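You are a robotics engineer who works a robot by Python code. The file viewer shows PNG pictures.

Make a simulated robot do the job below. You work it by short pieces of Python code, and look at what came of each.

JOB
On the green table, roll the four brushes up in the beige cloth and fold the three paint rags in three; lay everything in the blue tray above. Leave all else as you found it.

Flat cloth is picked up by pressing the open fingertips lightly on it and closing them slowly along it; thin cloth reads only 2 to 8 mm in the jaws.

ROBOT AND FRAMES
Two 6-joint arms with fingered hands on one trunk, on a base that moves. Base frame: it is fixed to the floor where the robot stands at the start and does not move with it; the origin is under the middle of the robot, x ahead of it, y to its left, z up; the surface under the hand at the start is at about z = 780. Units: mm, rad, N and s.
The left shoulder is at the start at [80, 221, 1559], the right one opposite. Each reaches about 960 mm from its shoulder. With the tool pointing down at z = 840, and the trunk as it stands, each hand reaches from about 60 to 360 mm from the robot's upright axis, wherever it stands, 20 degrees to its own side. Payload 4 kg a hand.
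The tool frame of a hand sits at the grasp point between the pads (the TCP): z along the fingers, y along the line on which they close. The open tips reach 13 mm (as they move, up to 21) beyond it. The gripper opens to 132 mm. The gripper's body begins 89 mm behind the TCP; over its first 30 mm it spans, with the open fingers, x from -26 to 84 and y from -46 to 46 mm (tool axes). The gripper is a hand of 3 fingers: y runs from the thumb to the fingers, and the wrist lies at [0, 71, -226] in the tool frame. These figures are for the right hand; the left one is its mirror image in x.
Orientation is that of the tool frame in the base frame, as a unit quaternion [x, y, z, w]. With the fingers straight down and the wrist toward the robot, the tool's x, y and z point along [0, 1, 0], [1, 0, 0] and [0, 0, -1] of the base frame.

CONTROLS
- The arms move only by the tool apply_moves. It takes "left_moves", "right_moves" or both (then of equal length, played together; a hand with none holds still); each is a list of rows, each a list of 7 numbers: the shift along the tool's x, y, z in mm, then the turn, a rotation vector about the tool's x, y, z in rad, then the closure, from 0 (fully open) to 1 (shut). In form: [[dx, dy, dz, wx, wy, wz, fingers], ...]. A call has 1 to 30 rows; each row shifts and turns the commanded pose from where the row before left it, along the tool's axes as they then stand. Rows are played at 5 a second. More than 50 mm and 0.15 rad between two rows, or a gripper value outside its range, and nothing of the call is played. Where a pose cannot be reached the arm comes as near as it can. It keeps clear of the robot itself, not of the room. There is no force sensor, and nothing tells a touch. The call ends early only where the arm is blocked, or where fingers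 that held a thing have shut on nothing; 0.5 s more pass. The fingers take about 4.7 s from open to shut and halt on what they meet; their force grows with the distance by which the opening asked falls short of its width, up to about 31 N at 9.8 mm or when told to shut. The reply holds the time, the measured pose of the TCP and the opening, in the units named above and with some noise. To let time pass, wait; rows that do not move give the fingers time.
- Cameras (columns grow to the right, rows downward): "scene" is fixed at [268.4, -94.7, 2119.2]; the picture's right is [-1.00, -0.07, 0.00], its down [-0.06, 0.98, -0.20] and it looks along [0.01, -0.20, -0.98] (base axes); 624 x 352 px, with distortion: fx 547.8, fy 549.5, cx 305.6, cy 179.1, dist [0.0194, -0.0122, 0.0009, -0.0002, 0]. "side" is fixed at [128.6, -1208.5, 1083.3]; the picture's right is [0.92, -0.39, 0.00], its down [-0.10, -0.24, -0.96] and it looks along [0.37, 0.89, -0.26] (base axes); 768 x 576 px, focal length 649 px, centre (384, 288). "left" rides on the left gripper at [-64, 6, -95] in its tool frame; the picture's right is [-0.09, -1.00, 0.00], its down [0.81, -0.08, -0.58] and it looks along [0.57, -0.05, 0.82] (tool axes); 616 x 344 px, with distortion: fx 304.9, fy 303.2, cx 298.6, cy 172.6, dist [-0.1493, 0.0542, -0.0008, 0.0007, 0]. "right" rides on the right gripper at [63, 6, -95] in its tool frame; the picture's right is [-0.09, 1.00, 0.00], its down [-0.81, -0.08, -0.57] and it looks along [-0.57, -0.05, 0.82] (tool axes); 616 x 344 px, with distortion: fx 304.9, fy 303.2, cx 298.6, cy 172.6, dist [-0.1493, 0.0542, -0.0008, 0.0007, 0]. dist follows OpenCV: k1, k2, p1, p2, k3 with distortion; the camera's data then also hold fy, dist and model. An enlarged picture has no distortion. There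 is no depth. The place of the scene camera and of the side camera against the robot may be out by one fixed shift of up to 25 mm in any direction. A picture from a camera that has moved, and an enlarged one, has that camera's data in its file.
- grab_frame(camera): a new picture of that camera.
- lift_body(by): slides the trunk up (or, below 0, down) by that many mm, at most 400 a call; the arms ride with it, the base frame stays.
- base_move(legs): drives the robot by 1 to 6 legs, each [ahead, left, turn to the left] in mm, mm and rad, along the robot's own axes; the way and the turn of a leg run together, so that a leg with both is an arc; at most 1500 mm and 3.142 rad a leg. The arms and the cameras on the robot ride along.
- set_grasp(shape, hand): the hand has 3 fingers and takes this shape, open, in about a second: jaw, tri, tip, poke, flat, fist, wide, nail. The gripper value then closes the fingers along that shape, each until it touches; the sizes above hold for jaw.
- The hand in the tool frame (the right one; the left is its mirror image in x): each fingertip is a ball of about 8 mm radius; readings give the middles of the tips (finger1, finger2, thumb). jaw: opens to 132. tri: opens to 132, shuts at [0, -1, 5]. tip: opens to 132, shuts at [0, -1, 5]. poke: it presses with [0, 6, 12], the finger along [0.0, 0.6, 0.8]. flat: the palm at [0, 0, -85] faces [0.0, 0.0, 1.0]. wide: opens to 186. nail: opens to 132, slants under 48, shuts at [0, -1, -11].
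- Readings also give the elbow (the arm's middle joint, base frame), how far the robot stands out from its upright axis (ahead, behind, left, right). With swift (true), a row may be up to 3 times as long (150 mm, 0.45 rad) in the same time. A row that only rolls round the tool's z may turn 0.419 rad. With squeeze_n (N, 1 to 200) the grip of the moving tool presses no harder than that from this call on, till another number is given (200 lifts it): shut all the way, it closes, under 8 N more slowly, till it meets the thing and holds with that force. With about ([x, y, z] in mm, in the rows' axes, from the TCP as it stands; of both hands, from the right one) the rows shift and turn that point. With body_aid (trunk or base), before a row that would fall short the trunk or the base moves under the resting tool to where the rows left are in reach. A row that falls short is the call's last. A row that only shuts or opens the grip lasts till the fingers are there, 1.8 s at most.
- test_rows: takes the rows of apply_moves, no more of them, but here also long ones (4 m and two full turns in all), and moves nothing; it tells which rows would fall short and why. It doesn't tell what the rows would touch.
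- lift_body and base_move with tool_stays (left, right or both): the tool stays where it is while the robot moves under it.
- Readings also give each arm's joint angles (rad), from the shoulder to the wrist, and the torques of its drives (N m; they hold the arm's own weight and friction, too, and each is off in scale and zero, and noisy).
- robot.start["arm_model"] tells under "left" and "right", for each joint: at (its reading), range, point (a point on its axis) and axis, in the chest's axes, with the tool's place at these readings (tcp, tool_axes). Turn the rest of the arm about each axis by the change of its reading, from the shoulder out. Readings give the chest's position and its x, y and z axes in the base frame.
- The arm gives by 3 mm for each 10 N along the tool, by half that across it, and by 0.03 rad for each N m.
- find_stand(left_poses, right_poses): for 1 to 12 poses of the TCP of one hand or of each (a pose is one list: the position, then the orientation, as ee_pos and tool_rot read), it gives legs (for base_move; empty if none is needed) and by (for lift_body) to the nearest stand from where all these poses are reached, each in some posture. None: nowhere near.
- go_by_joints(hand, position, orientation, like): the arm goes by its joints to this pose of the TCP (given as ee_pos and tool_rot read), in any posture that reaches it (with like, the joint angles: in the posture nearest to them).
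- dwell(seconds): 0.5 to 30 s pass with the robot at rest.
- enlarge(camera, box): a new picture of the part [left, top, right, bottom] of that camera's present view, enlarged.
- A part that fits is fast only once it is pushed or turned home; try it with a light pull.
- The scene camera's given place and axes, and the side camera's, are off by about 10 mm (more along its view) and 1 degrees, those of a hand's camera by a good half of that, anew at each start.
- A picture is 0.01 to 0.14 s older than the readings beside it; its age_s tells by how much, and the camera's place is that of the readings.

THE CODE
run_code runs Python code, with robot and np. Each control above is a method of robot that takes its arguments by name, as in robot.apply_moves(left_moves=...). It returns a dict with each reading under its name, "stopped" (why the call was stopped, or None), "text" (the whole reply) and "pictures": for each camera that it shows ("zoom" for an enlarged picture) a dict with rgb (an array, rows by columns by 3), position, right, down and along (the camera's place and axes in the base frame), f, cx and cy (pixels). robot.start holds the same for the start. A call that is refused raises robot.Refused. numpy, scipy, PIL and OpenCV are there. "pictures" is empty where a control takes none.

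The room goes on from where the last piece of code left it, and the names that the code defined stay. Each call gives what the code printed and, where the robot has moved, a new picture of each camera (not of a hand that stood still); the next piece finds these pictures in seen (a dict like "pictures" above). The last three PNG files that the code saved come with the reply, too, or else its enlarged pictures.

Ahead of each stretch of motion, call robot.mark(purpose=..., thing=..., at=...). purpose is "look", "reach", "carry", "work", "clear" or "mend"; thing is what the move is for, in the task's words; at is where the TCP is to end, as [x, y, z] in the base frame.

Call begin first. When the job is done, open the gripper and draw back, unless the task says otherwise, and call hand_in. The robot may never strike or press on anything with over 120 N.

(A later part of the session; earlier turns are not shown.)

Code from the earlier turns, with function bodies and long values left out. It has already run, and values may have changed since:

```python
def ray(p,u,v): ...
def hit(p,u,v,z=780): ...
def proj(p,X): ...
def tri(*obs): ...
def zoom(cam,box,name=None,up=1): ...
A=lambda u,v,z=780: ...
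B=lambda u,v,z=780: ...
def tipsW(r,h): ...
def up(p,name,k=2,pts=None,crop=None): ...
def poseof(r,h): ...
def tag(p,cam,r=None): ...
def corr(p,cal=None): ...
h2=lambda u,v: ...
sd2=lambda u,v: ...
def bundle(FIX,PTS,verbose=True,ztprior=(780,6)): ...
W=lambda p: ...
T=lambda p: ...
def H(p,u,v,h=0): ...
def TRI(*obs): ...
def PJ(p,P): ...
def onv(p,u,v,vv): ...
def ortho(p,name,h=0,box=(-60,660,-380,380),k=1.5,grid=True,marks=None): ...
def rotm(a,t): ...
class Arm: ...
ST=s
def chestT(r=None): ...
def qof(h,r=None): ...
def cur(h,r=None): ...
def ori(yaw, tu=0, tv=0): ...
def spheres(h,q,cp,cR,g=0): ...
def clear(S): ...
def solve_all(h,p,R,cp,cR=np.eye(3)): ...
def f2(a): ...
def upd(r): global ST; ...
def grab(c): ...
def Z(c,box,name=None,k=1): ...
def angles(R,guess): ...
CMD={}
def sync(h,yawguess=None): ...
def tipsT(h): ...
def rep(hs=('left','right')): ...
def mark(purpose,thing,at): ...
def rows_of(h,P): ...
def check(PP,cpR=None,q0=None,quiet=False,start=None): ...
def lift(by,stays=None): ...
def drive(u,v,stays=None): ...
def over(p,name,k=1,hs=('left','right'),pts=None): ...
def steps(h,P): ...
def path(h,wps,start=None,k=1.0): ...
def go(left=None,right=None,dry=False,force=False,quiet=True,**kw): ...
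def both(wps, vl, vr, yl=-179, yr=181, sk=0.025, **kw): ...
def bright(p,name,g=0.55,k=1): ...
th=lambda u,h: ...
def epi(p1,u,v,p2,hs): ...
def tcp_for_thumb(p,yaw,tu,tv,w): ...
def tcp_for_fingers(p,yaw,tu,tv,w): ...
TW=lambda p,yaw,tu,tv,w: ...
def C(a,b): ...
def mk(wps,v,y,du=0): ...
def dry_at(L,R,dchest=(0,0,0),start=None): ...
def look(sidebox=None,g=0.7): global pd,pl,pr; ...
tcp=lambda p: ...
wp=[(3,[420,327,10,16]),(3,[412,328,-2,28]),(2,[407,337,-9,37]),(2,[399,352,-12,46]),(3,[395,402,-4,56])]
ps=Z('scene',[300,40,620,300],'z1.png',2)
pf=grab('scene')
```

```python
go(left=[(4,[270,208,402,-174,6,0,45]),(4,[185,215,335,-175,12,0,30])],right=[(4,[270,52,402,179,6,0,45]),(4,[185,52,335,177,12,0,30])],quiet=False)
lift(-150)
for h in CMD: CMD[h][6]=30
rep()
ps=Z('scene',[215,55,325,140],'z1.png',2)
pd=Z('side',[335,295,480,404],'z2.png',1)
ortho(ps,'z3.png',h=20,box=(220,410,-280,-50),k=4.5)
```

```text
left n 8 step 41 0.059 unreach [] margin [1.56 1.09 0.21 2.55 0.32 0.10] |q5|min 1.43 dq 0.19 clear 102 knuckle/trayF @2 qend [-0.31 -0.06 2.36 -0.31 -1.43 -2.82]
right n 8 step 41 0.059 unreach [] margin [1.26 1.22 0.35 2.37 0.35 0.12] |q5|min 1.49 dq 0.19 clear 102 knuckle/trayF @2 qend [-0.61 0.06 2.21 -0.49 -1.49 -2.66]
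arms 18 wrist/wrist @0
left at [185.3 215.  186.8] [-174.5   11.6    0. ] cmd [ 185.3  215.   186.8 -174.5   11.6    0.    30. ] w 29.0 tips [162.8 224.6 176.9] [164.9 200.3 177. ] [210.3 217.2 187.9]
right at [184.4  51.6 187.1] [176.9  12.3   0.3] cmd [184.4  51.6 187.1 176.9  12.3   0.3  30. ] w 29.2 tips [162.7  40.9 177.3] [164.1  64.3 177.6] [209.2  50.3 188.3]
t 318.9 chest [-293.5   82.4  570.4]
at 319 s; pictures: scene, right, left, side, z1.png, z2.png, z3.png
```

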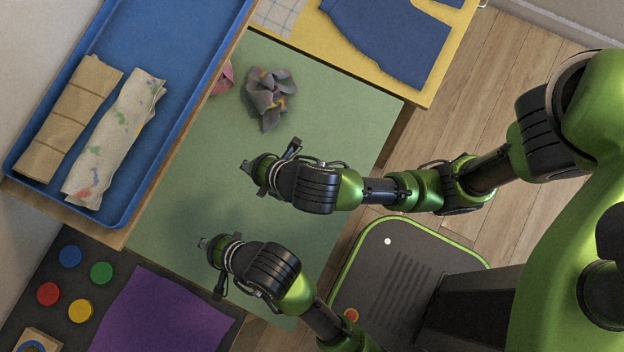

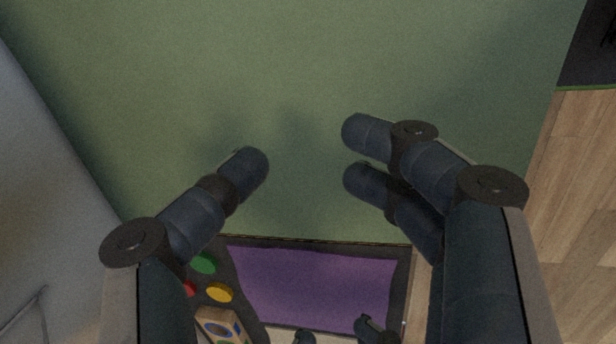

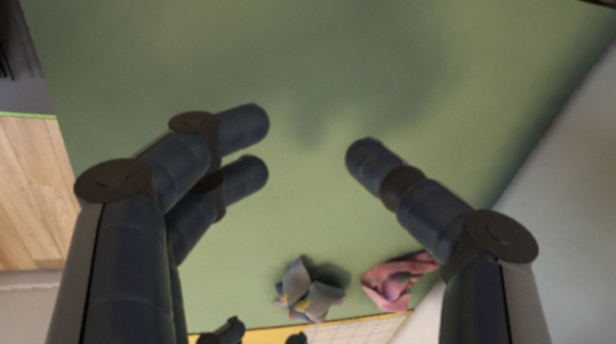

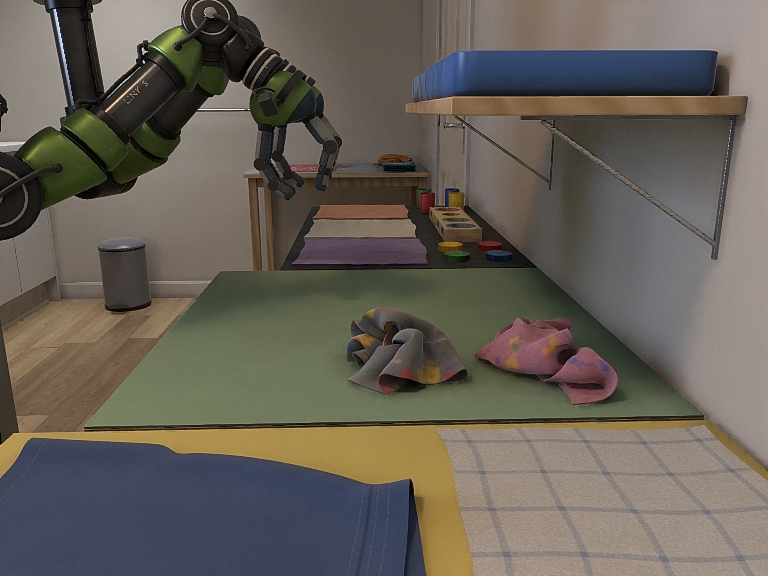

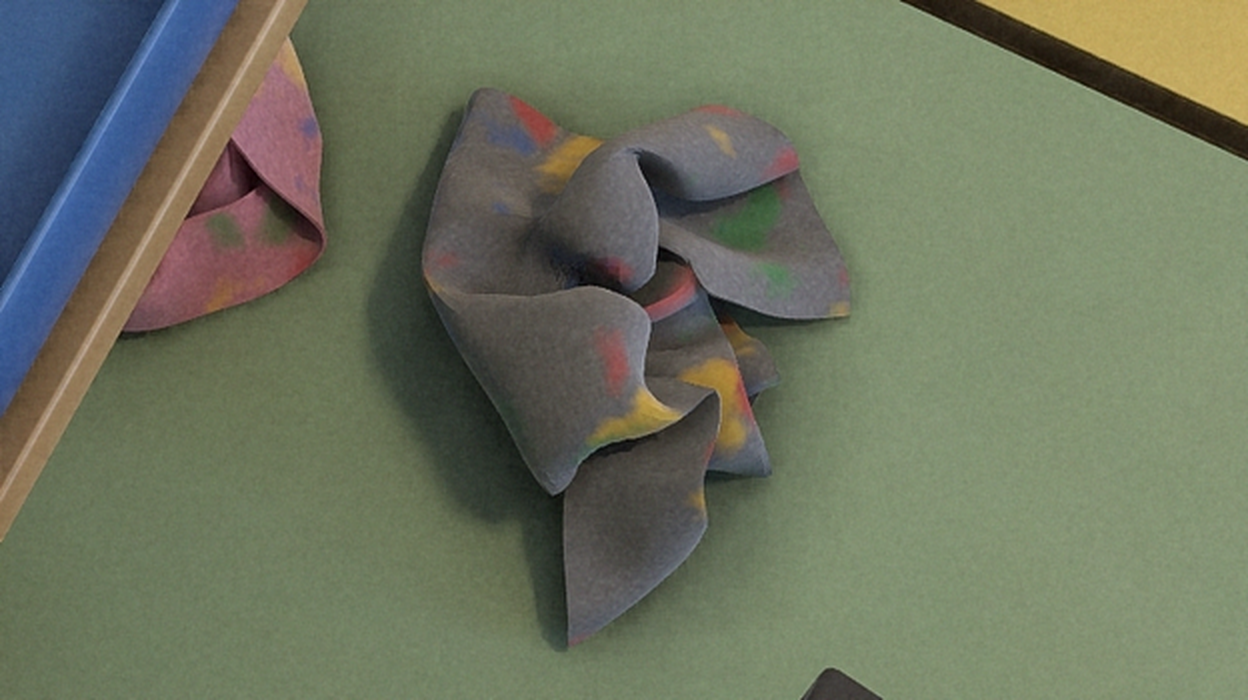

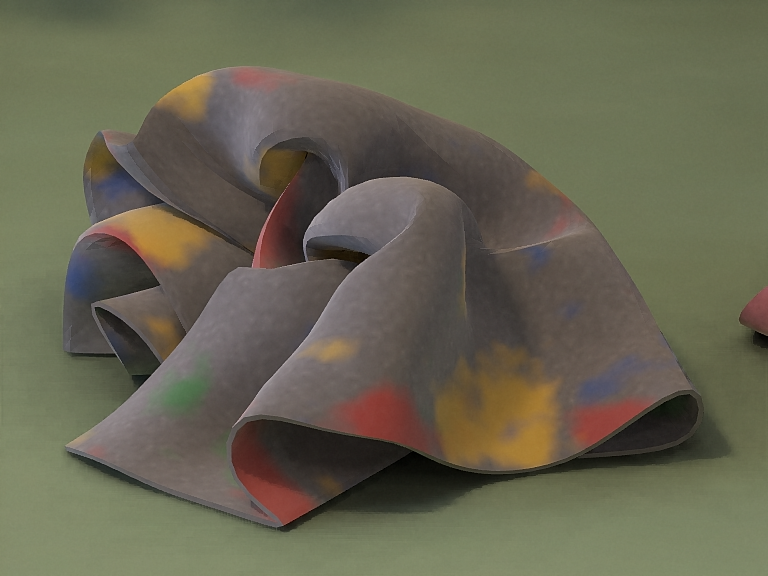

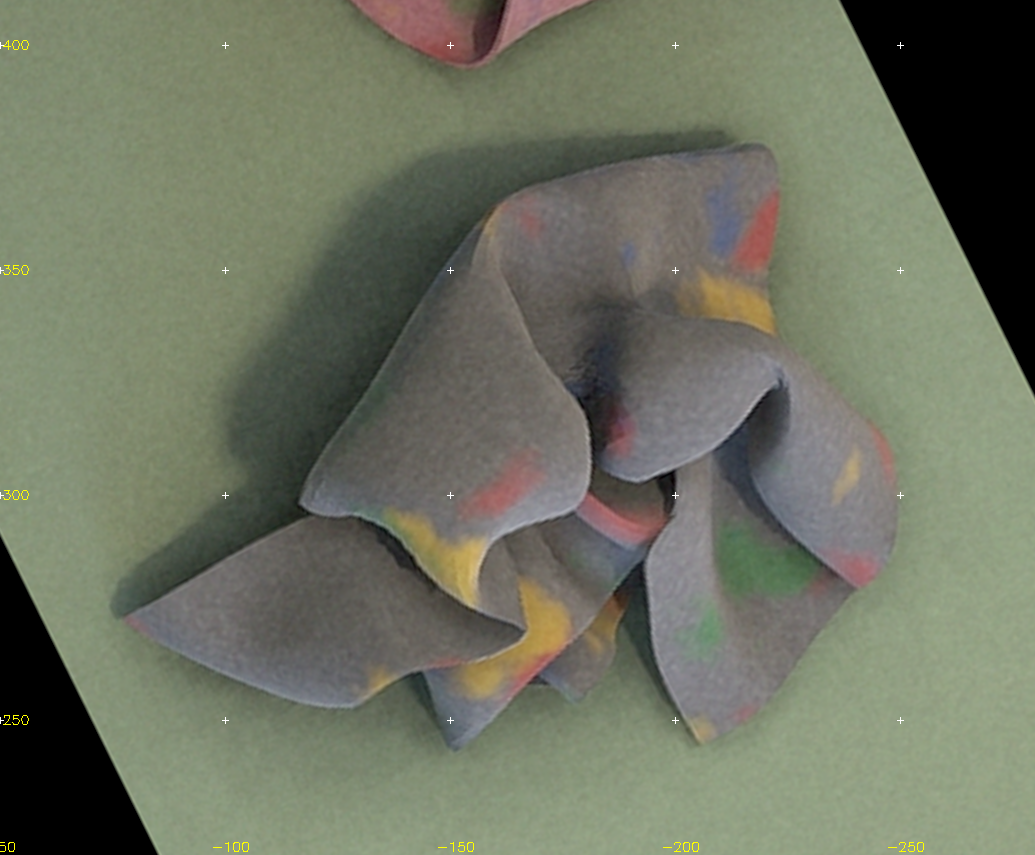

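```python
pz=Z('left',[255,250,370,330],'z1.png',2)
pzp=Z('left',[345,240,455,320],'z2.png',2)
pdp=Z('side',[470,305,625,420],'z3.png',1)
```

```text
at 319 s; pictures: z1.png, z2.png, z3.png
```

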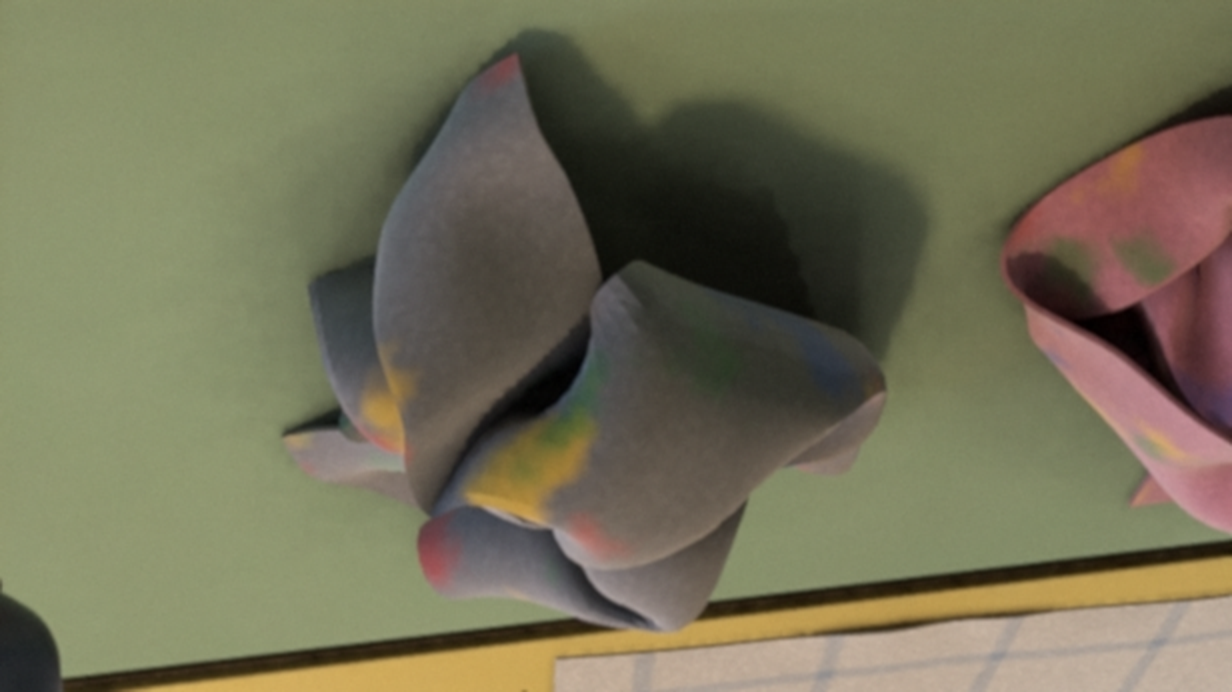

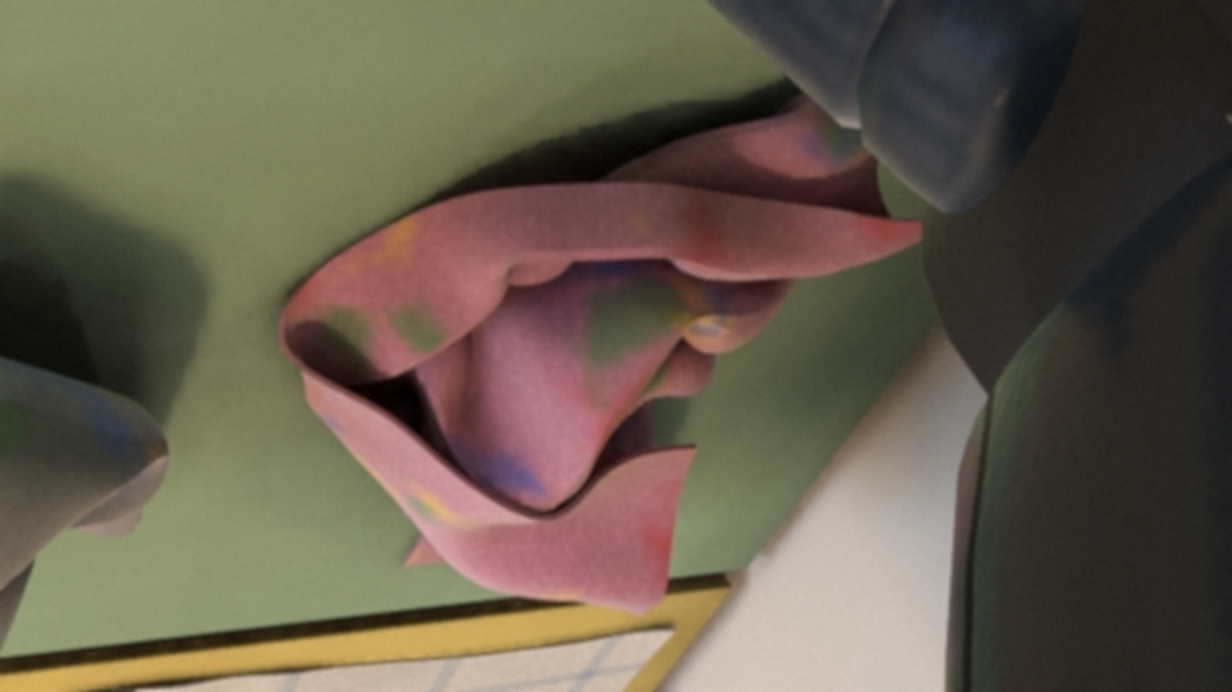

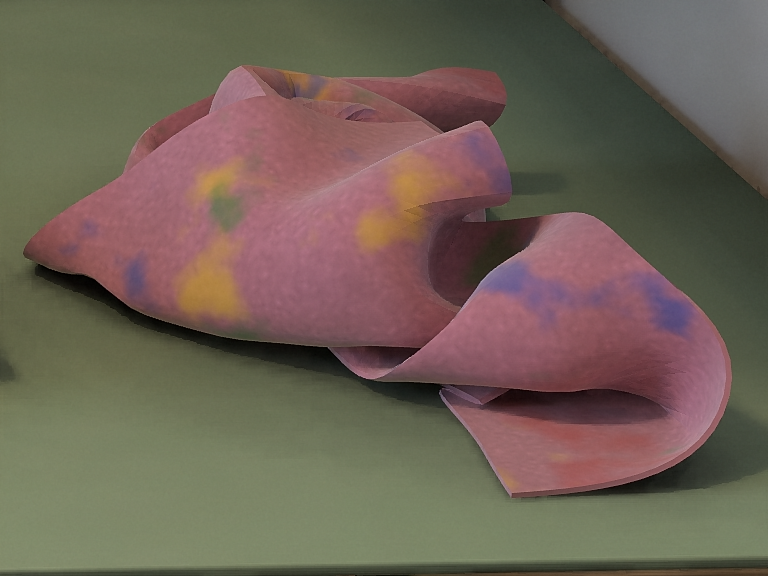

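```python
print('A',TRI((ps,570/2,646/2),(pz,517/2,54/2)),'B',TRI((ps,850/2,316/2),(pd,66,448),(pz,283/2,435/2)),'C',TRI((ps,770/2,474/2),(pd,64,351),(pz,310/2,281/2)))
print('A crest',TRI((ps,706/2,520/2),(pd,100,135)),'tip',TRI((ps,718/2,395/2),(pz,428/2,515/2)))
print('pink corners',TRI((pdp,512,495),(pzp,405/2,565/2)),TRI((pdp,440,392),(pzp,405/2,565/2)))
pinkL=pzp;pinkS=pdp
mark('reach','grey paint rag',[270,-95,60])
drive(-296,-100)
for h in CMD: CMD[h][6]=30
rep()
look()
```

```text
A (array([276.5, -80.8,   4.3]), array([1.1, 1.1])) B (array([ 249.1, -211. ,    1. ]), array([1.5, 0.5, 1.8])) C (array([ 247.7, -155.6,    0.6]), array([1.1, 0.7, 1.6]))
A crest (array([ 252.7, -124. ,   41.1]), array([3., 3.])) tip (array([ 263.4, -156.9,   50.1]), array([1.4, 1.4]))
pink corners (array([ 480.7, -280.7,    0.8]), array([0.9, 0.9])) (array([ 469.7, -259.3,   12.9]), array([1.3, 1.3]))
base at [-296.9 -101.9    0. ] heading -0.05096867666561788
left at [181.4  35.  187. ] [-173.6   11.7    0.6] cmd [ 181.4   35.   187.  -173.6   11.7    0.6   30. ] w 29.0 tips [158.7  44.3 177.1] [161.2  20.1 177. ] [206.3  37.7 188.2]
right at [ 183.1 -128.8  186.2] [177.9  12.2   0.8] cmd [ 183.1 -128.8  186.2  177.9   12.2    0.8   30. ] w 29.2 tips [ 161.6 -139.9  176.4] [ 162.6 -116.4  176.8] [ 207.9 -129.6  187.4]
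t 320.2 chest [-295.4 -108.8  570.5]
at 320 s; pictures: scene, right, left, side, z2.png, z3.png
```

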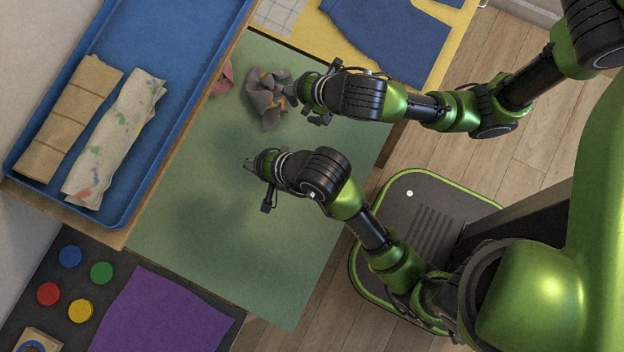

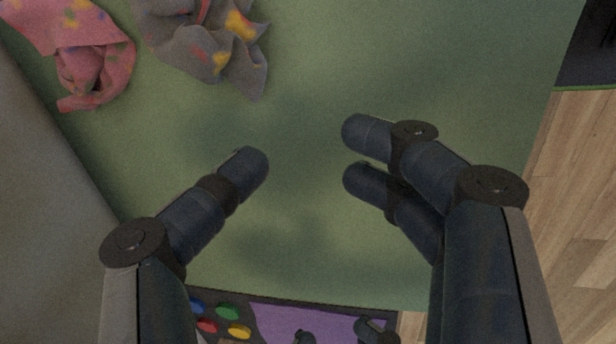

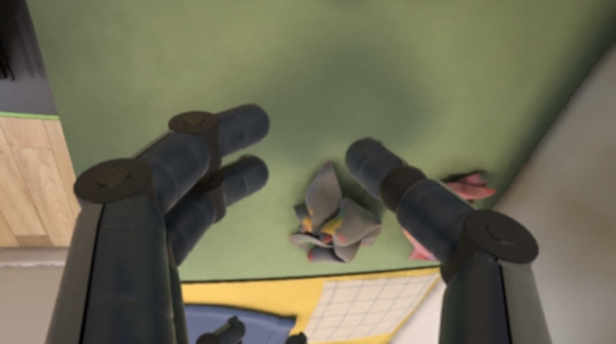

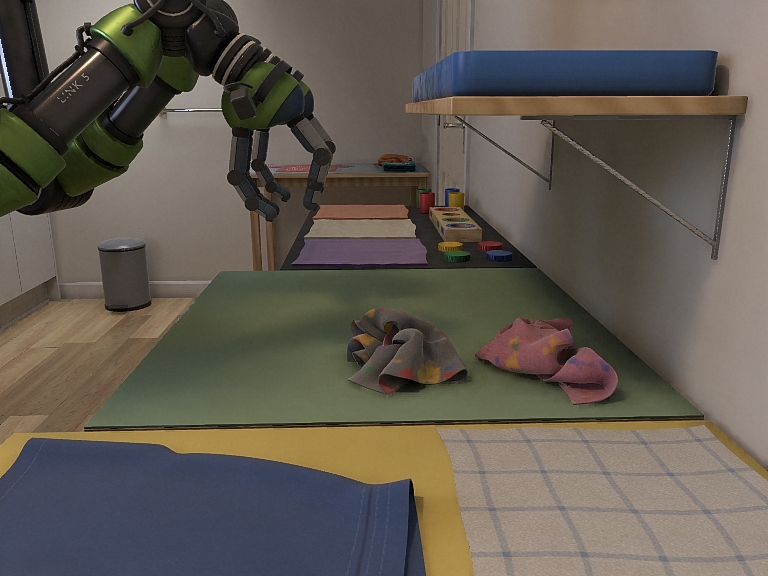

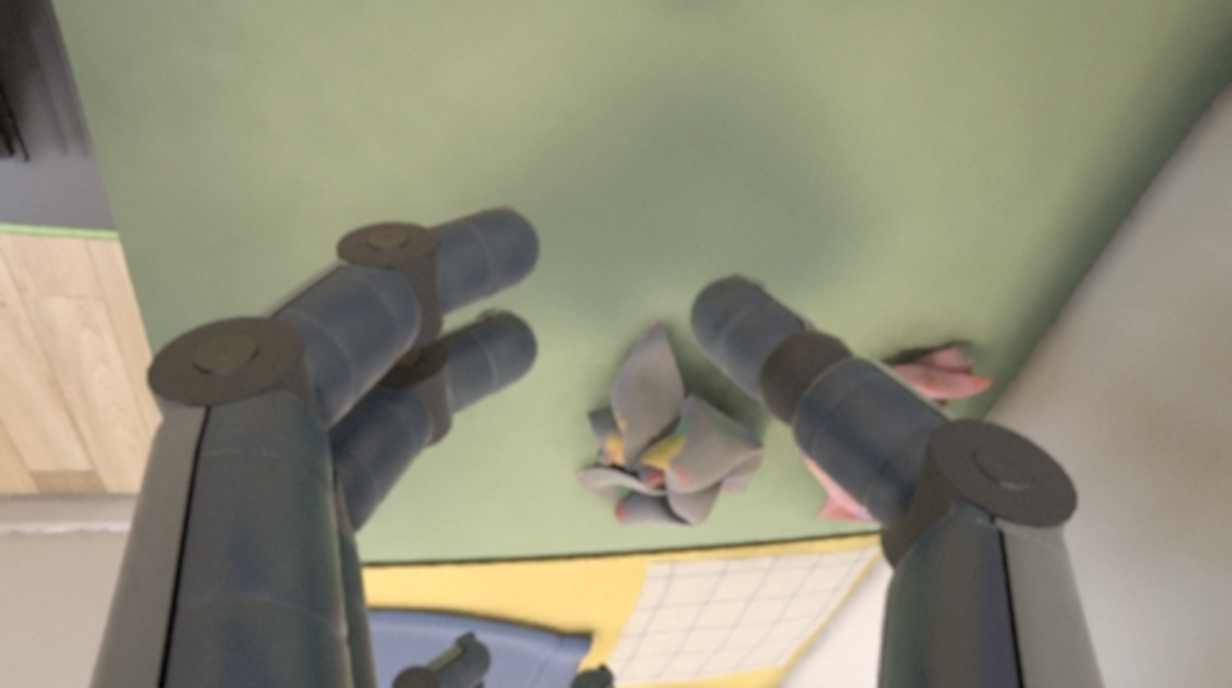

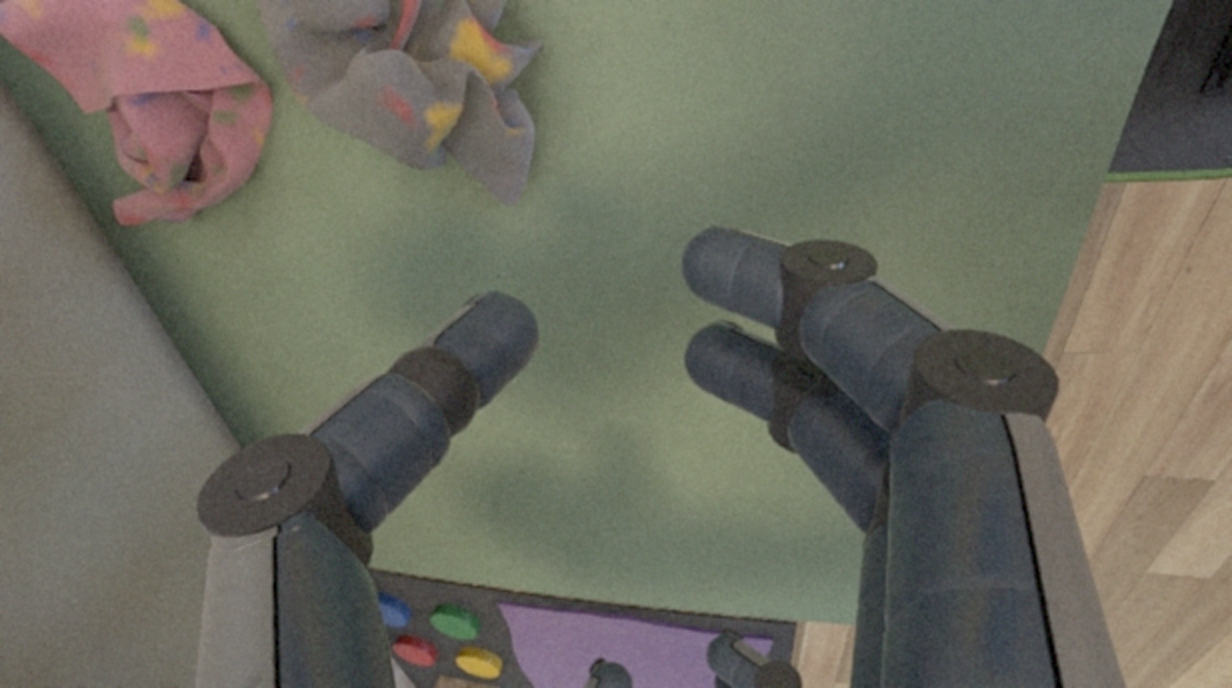

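```python
pzl=Z('left',[280,155,400,270],'z1.png',2)
pzr=Z('right',[125,0,305,105],'z2.png',2)
for n,P in dict(A=[276.5,-80.8,4.3],B=[249.1,-211,1],C=[247.7,-155.6,.6]).items(): print(n,np.round(PJ(pzl,P)*2),np.round(PJ(pzr,P)*2))
```

```text
A [[549.  27.]] [[900. 685.]]
B [[297. 472.]] [[ 885. -242.]]
C [[335. 296.]] [[976. 208.]]
at 320 s; pictures: z1.png, z2.png
```

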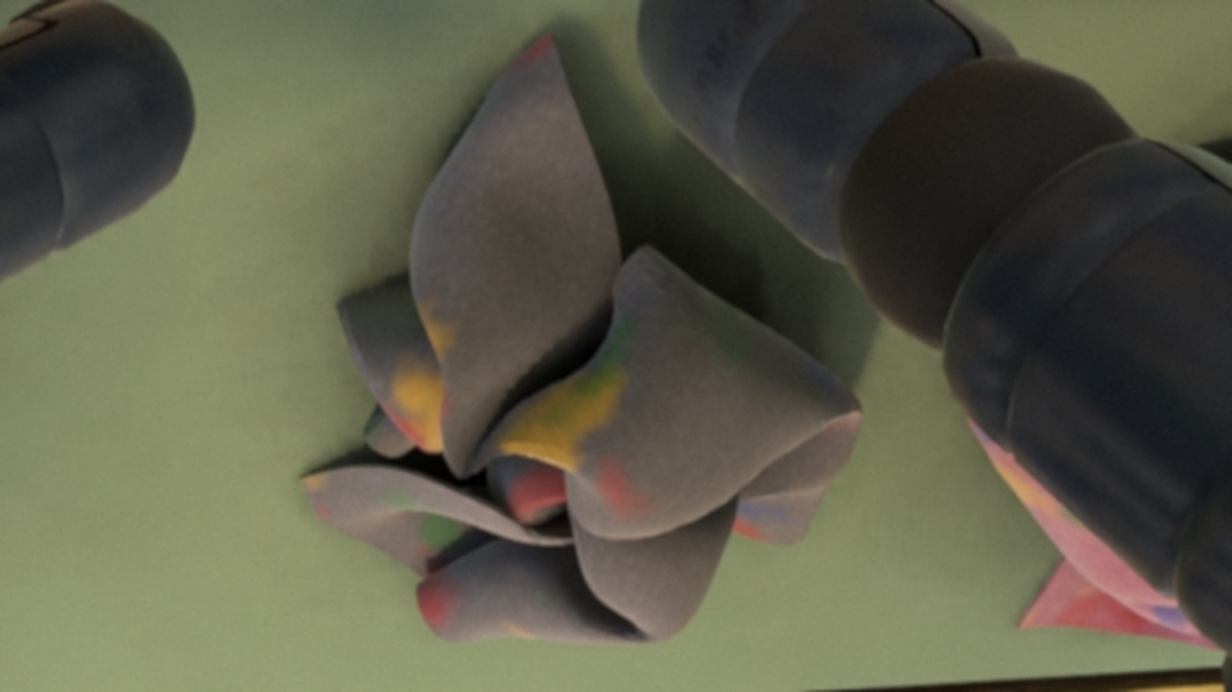

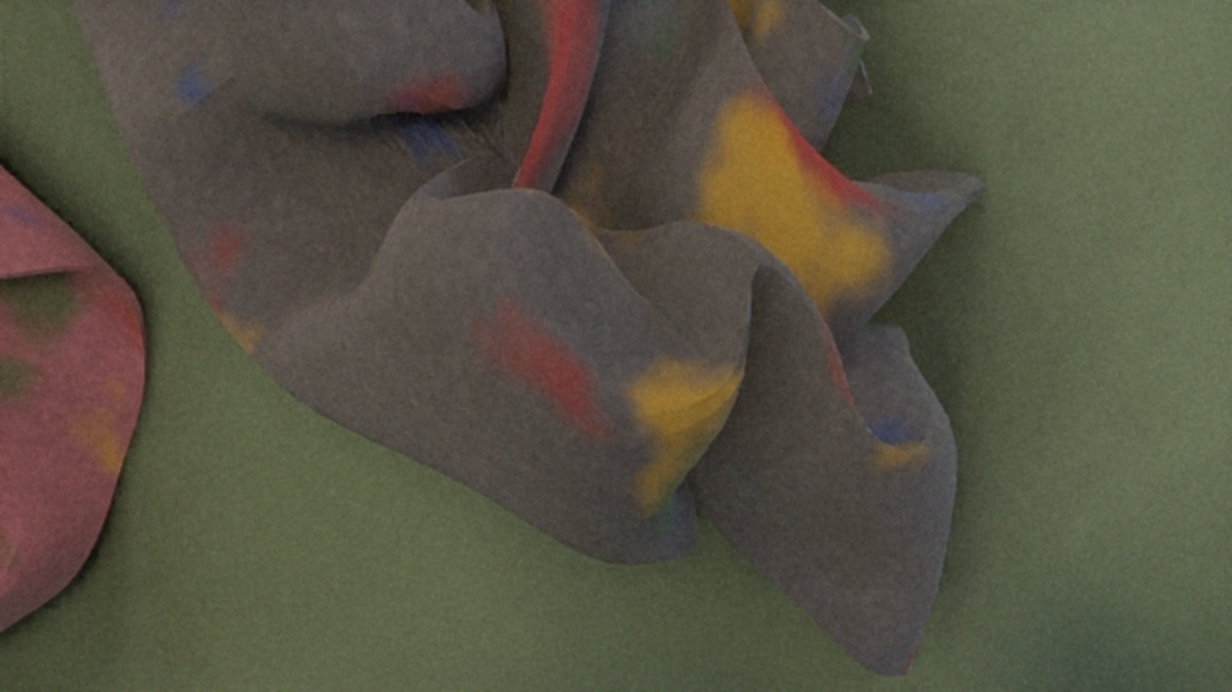

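```python
p1=Z('right',[215,10,290,105]);bright(p1,'z1.png',0.55,2)
p2=Z('left',[295,158,360,235]);bright(p2,'z2.png',0.6,2)
p3=Z('side',[340,305,410,375]);bright(p3,'z3.png',0.55,1.4)
```

```text
at 320 s; pictures: z1.png, z2.png, z3.png
```

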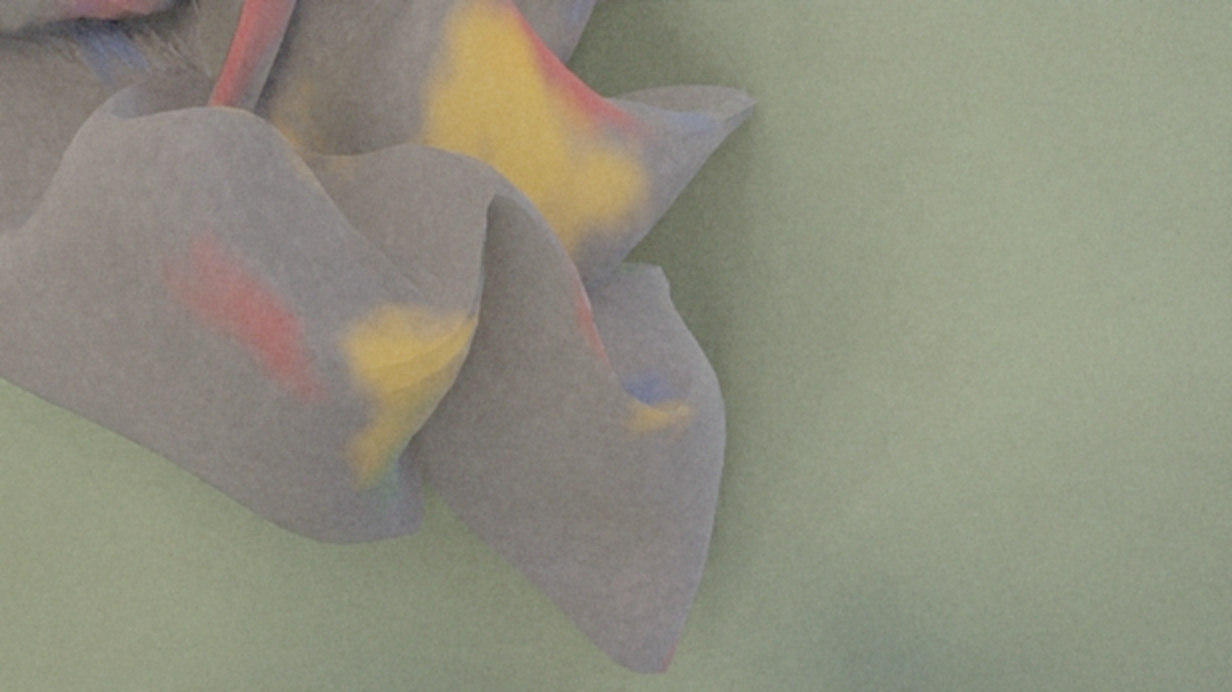

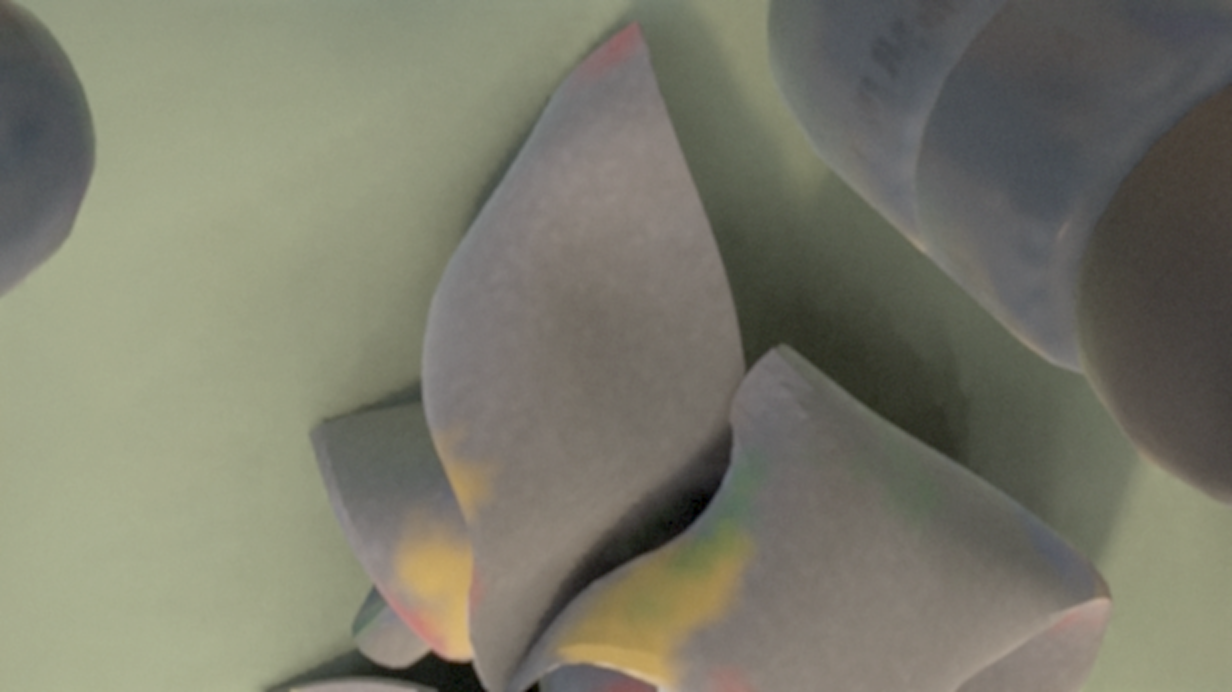

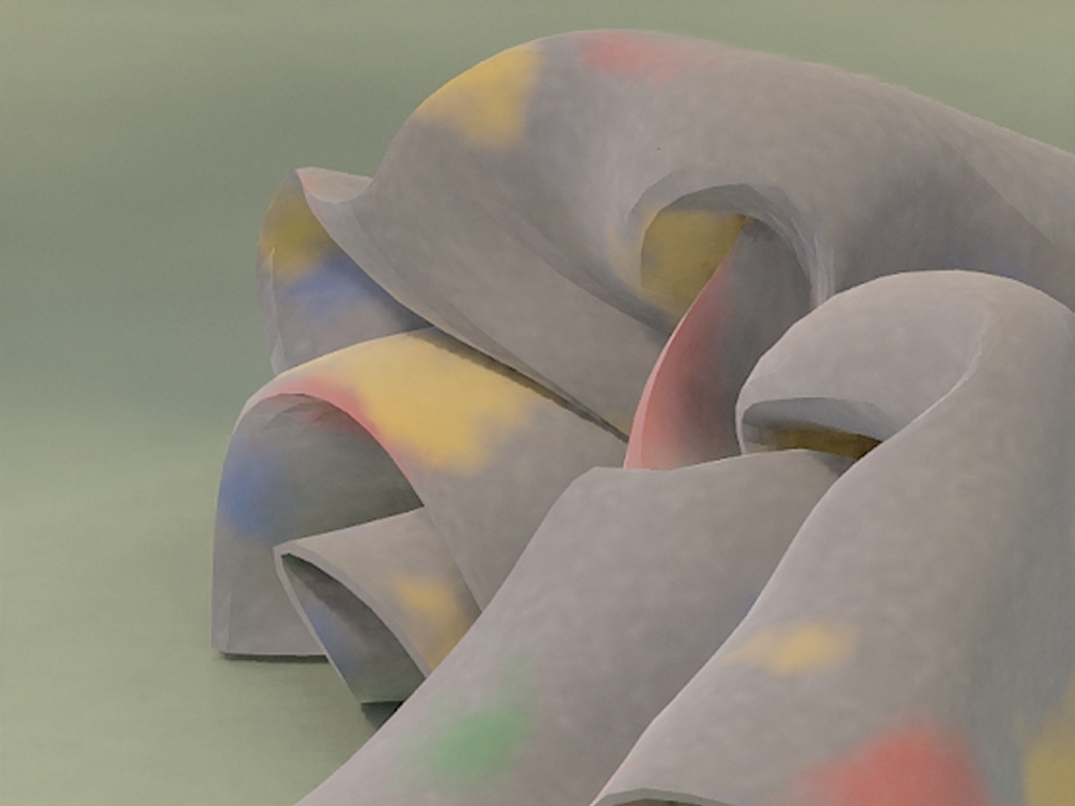

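```python
mark('reach','grey paint rag, corner',[261,-213,40])
go(right=[(5,[235,-205,95,172,4,0,26]),(4,[257,-213,44,169,0,0,25])],quiet=False)
rep(['right'])
look([335,295,480,404])
pzr=Z('right',[200,30,400,200]);bright(pzr,'z3.png',0.6,2)
```

```text
right n 9 step 35 0.046 unreach [] margin [1.29 1.20 0.37 2.39 0.54 0.30] |q5|min 1.26 dq 0.08 clear 82 knuckle/table @8 qend [-0.30 0.14 1.74 -0.33 -1.26 -2.65]
arms 40 wrist/wrist @0
right at [ 257.6 -209.2   43.7] [169.2   0.1  -0.2] cmd [ 257. -213.   44.  169.    0.    0.   25.] w 25.6 tips [ 235.1 -216.9   39.2] [ 238.6 -193.2   38.7] [ 279.5 -213.1   39.8]
t 323.2 chest [-294.9 -101.5  570.5]
at 323 s; pictures: scene, right, left, side, z1.png, z2.png, z3.png
```

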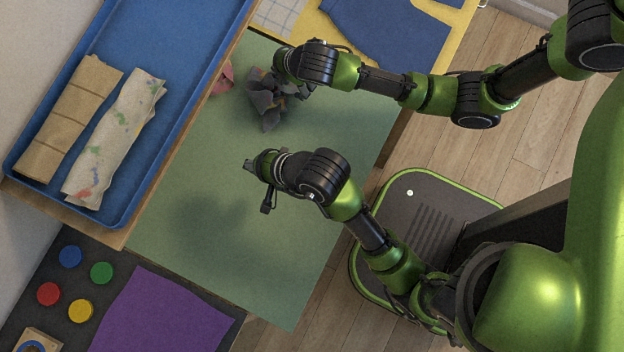

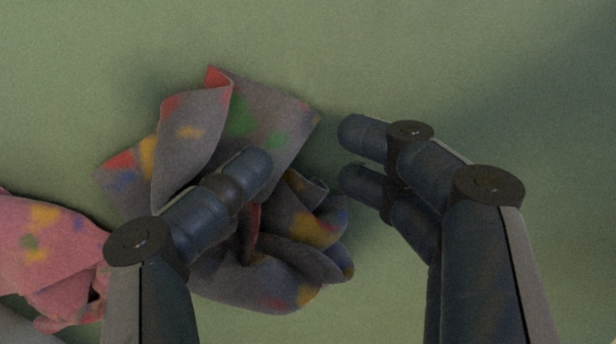

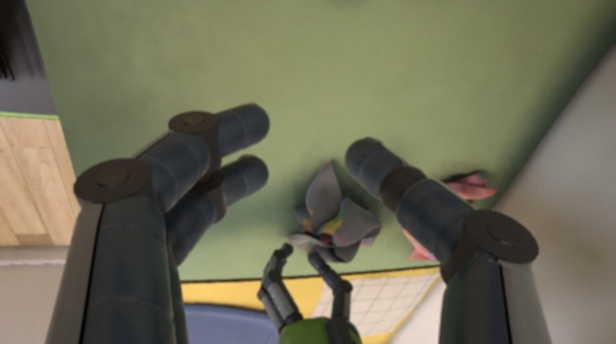

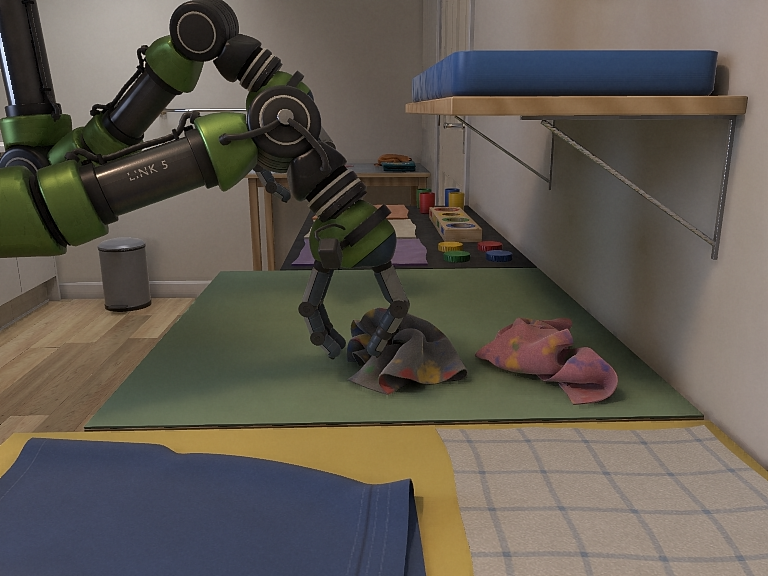

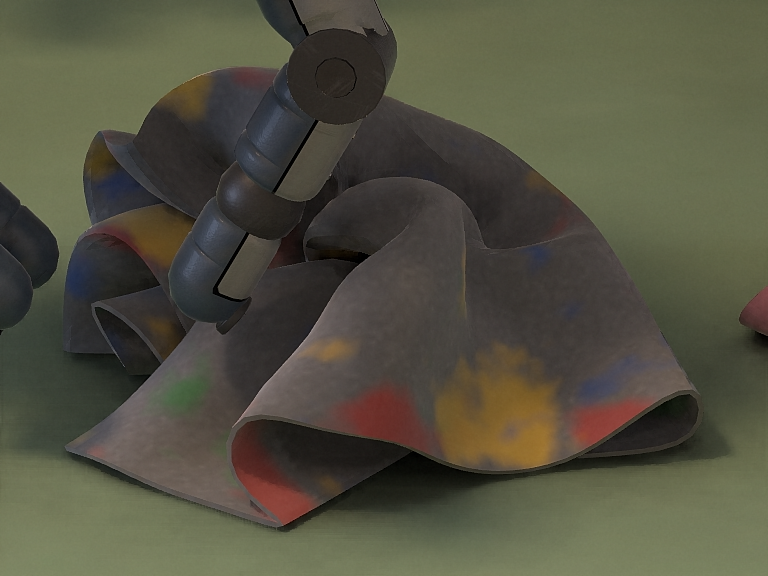

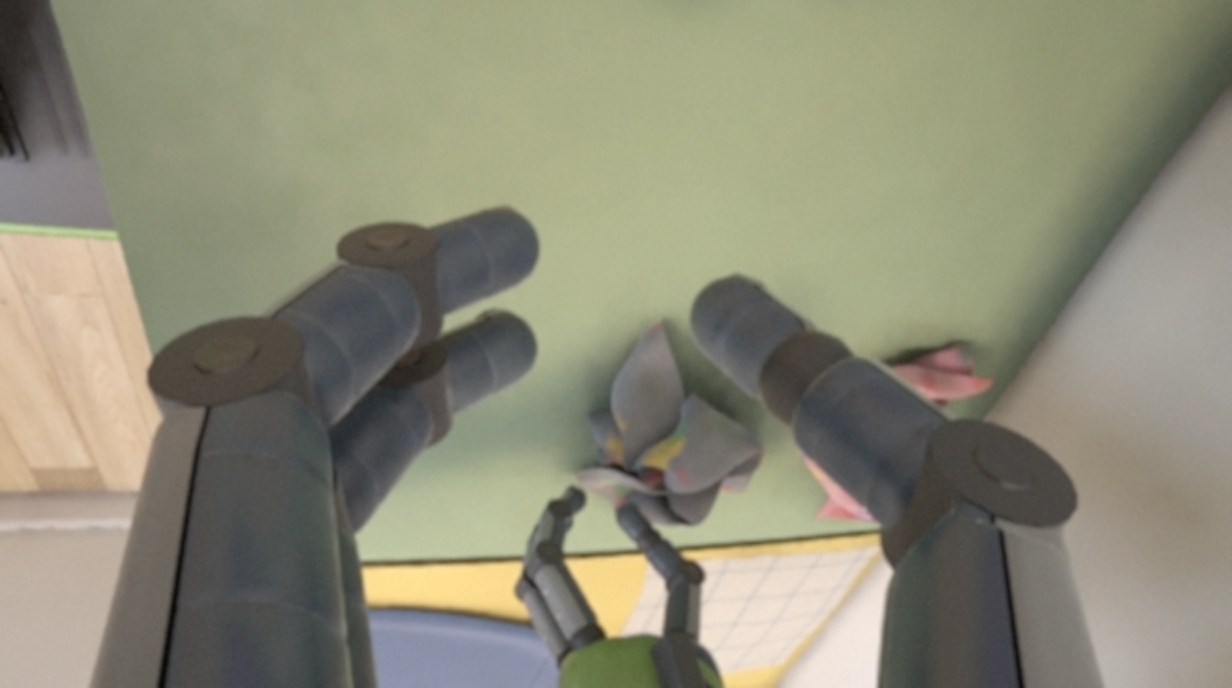

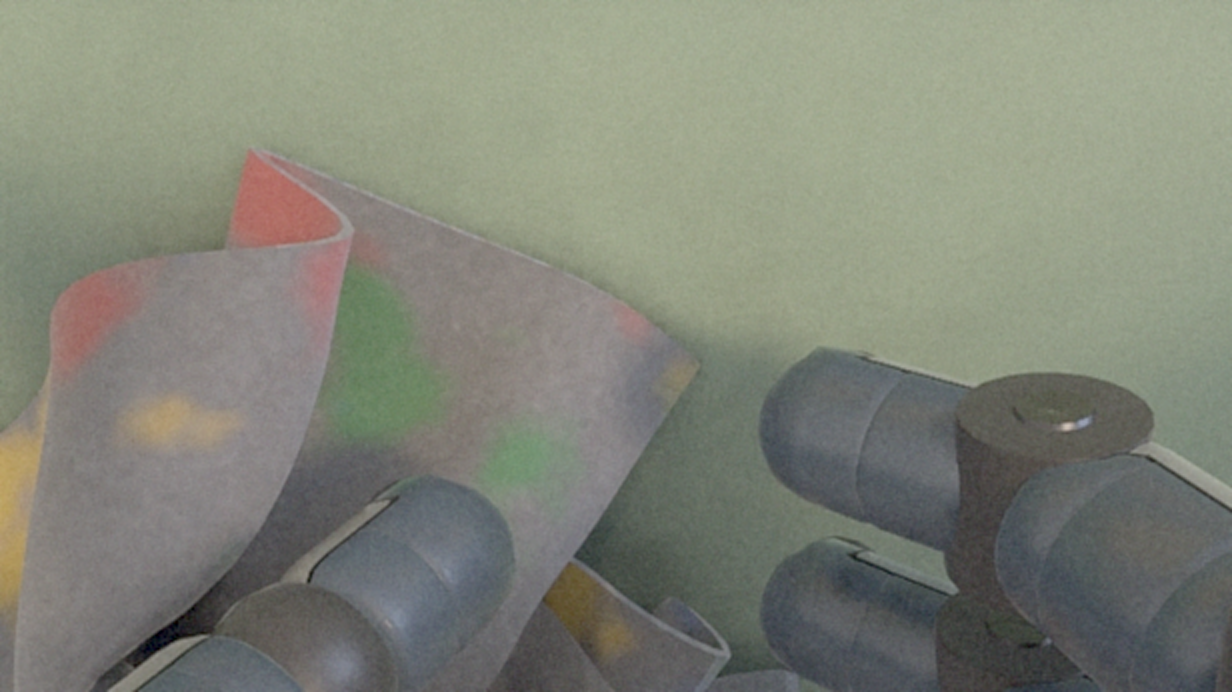

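```python
for h in CMD:
    w=CMD[h][6];sync(h);CMD[h][6]=w
B=TRI((pzr,700/2,365/2),(pd,66,448));print(B,TRI((pzr,252/2,150/2),(pd,282,526)),'green',TRI((pzr,525/2,455/2),(pd,180,390)))
B=B[0];d=np.array([np.cos(np.radians(-14)),np.sin(np.radians(-14))])
c=B[:2]+13*d;print(c)
mark('reach','grey paint rag, corner',[*c,12])
go(right=[(5,[*c,12.8,166,0,0,25]),(8,[*c,11,166,0,0,2]),(3,[None]*6+[0])])
rep(['right'])
look([325,295,470,404])
pzr=Z('right',[200,30,400,200]);bright(pzr,'z3.png',0.6,2)
```

```text
(array([ 248.4, -210.7,    1.1]), array([0.3, 0.3])) (array([ 292.3, -252.4,    1.5]), array([0.2, 0.2])) green (array([ 272.2, -210.6,   13.5]), array([0.6, 0.6]))
[ 261.  -213.8]
right at [ 260.9 -213.4   12.2] [165.6  -0.2   0.2] cmd [ 261.  -213.8   11.   166.     0.     0.     0. ] w 4.8 tips [ 257.1 -224.1   11.6] [ 258.3 -200.8    9.1] [ 262.9 -213.7   13.4]
t 327.7 chest [-295.2 -101.4  570.5]
at 328 s; pictures: scene, right, side, z1.png, z2.png, z3.png
```

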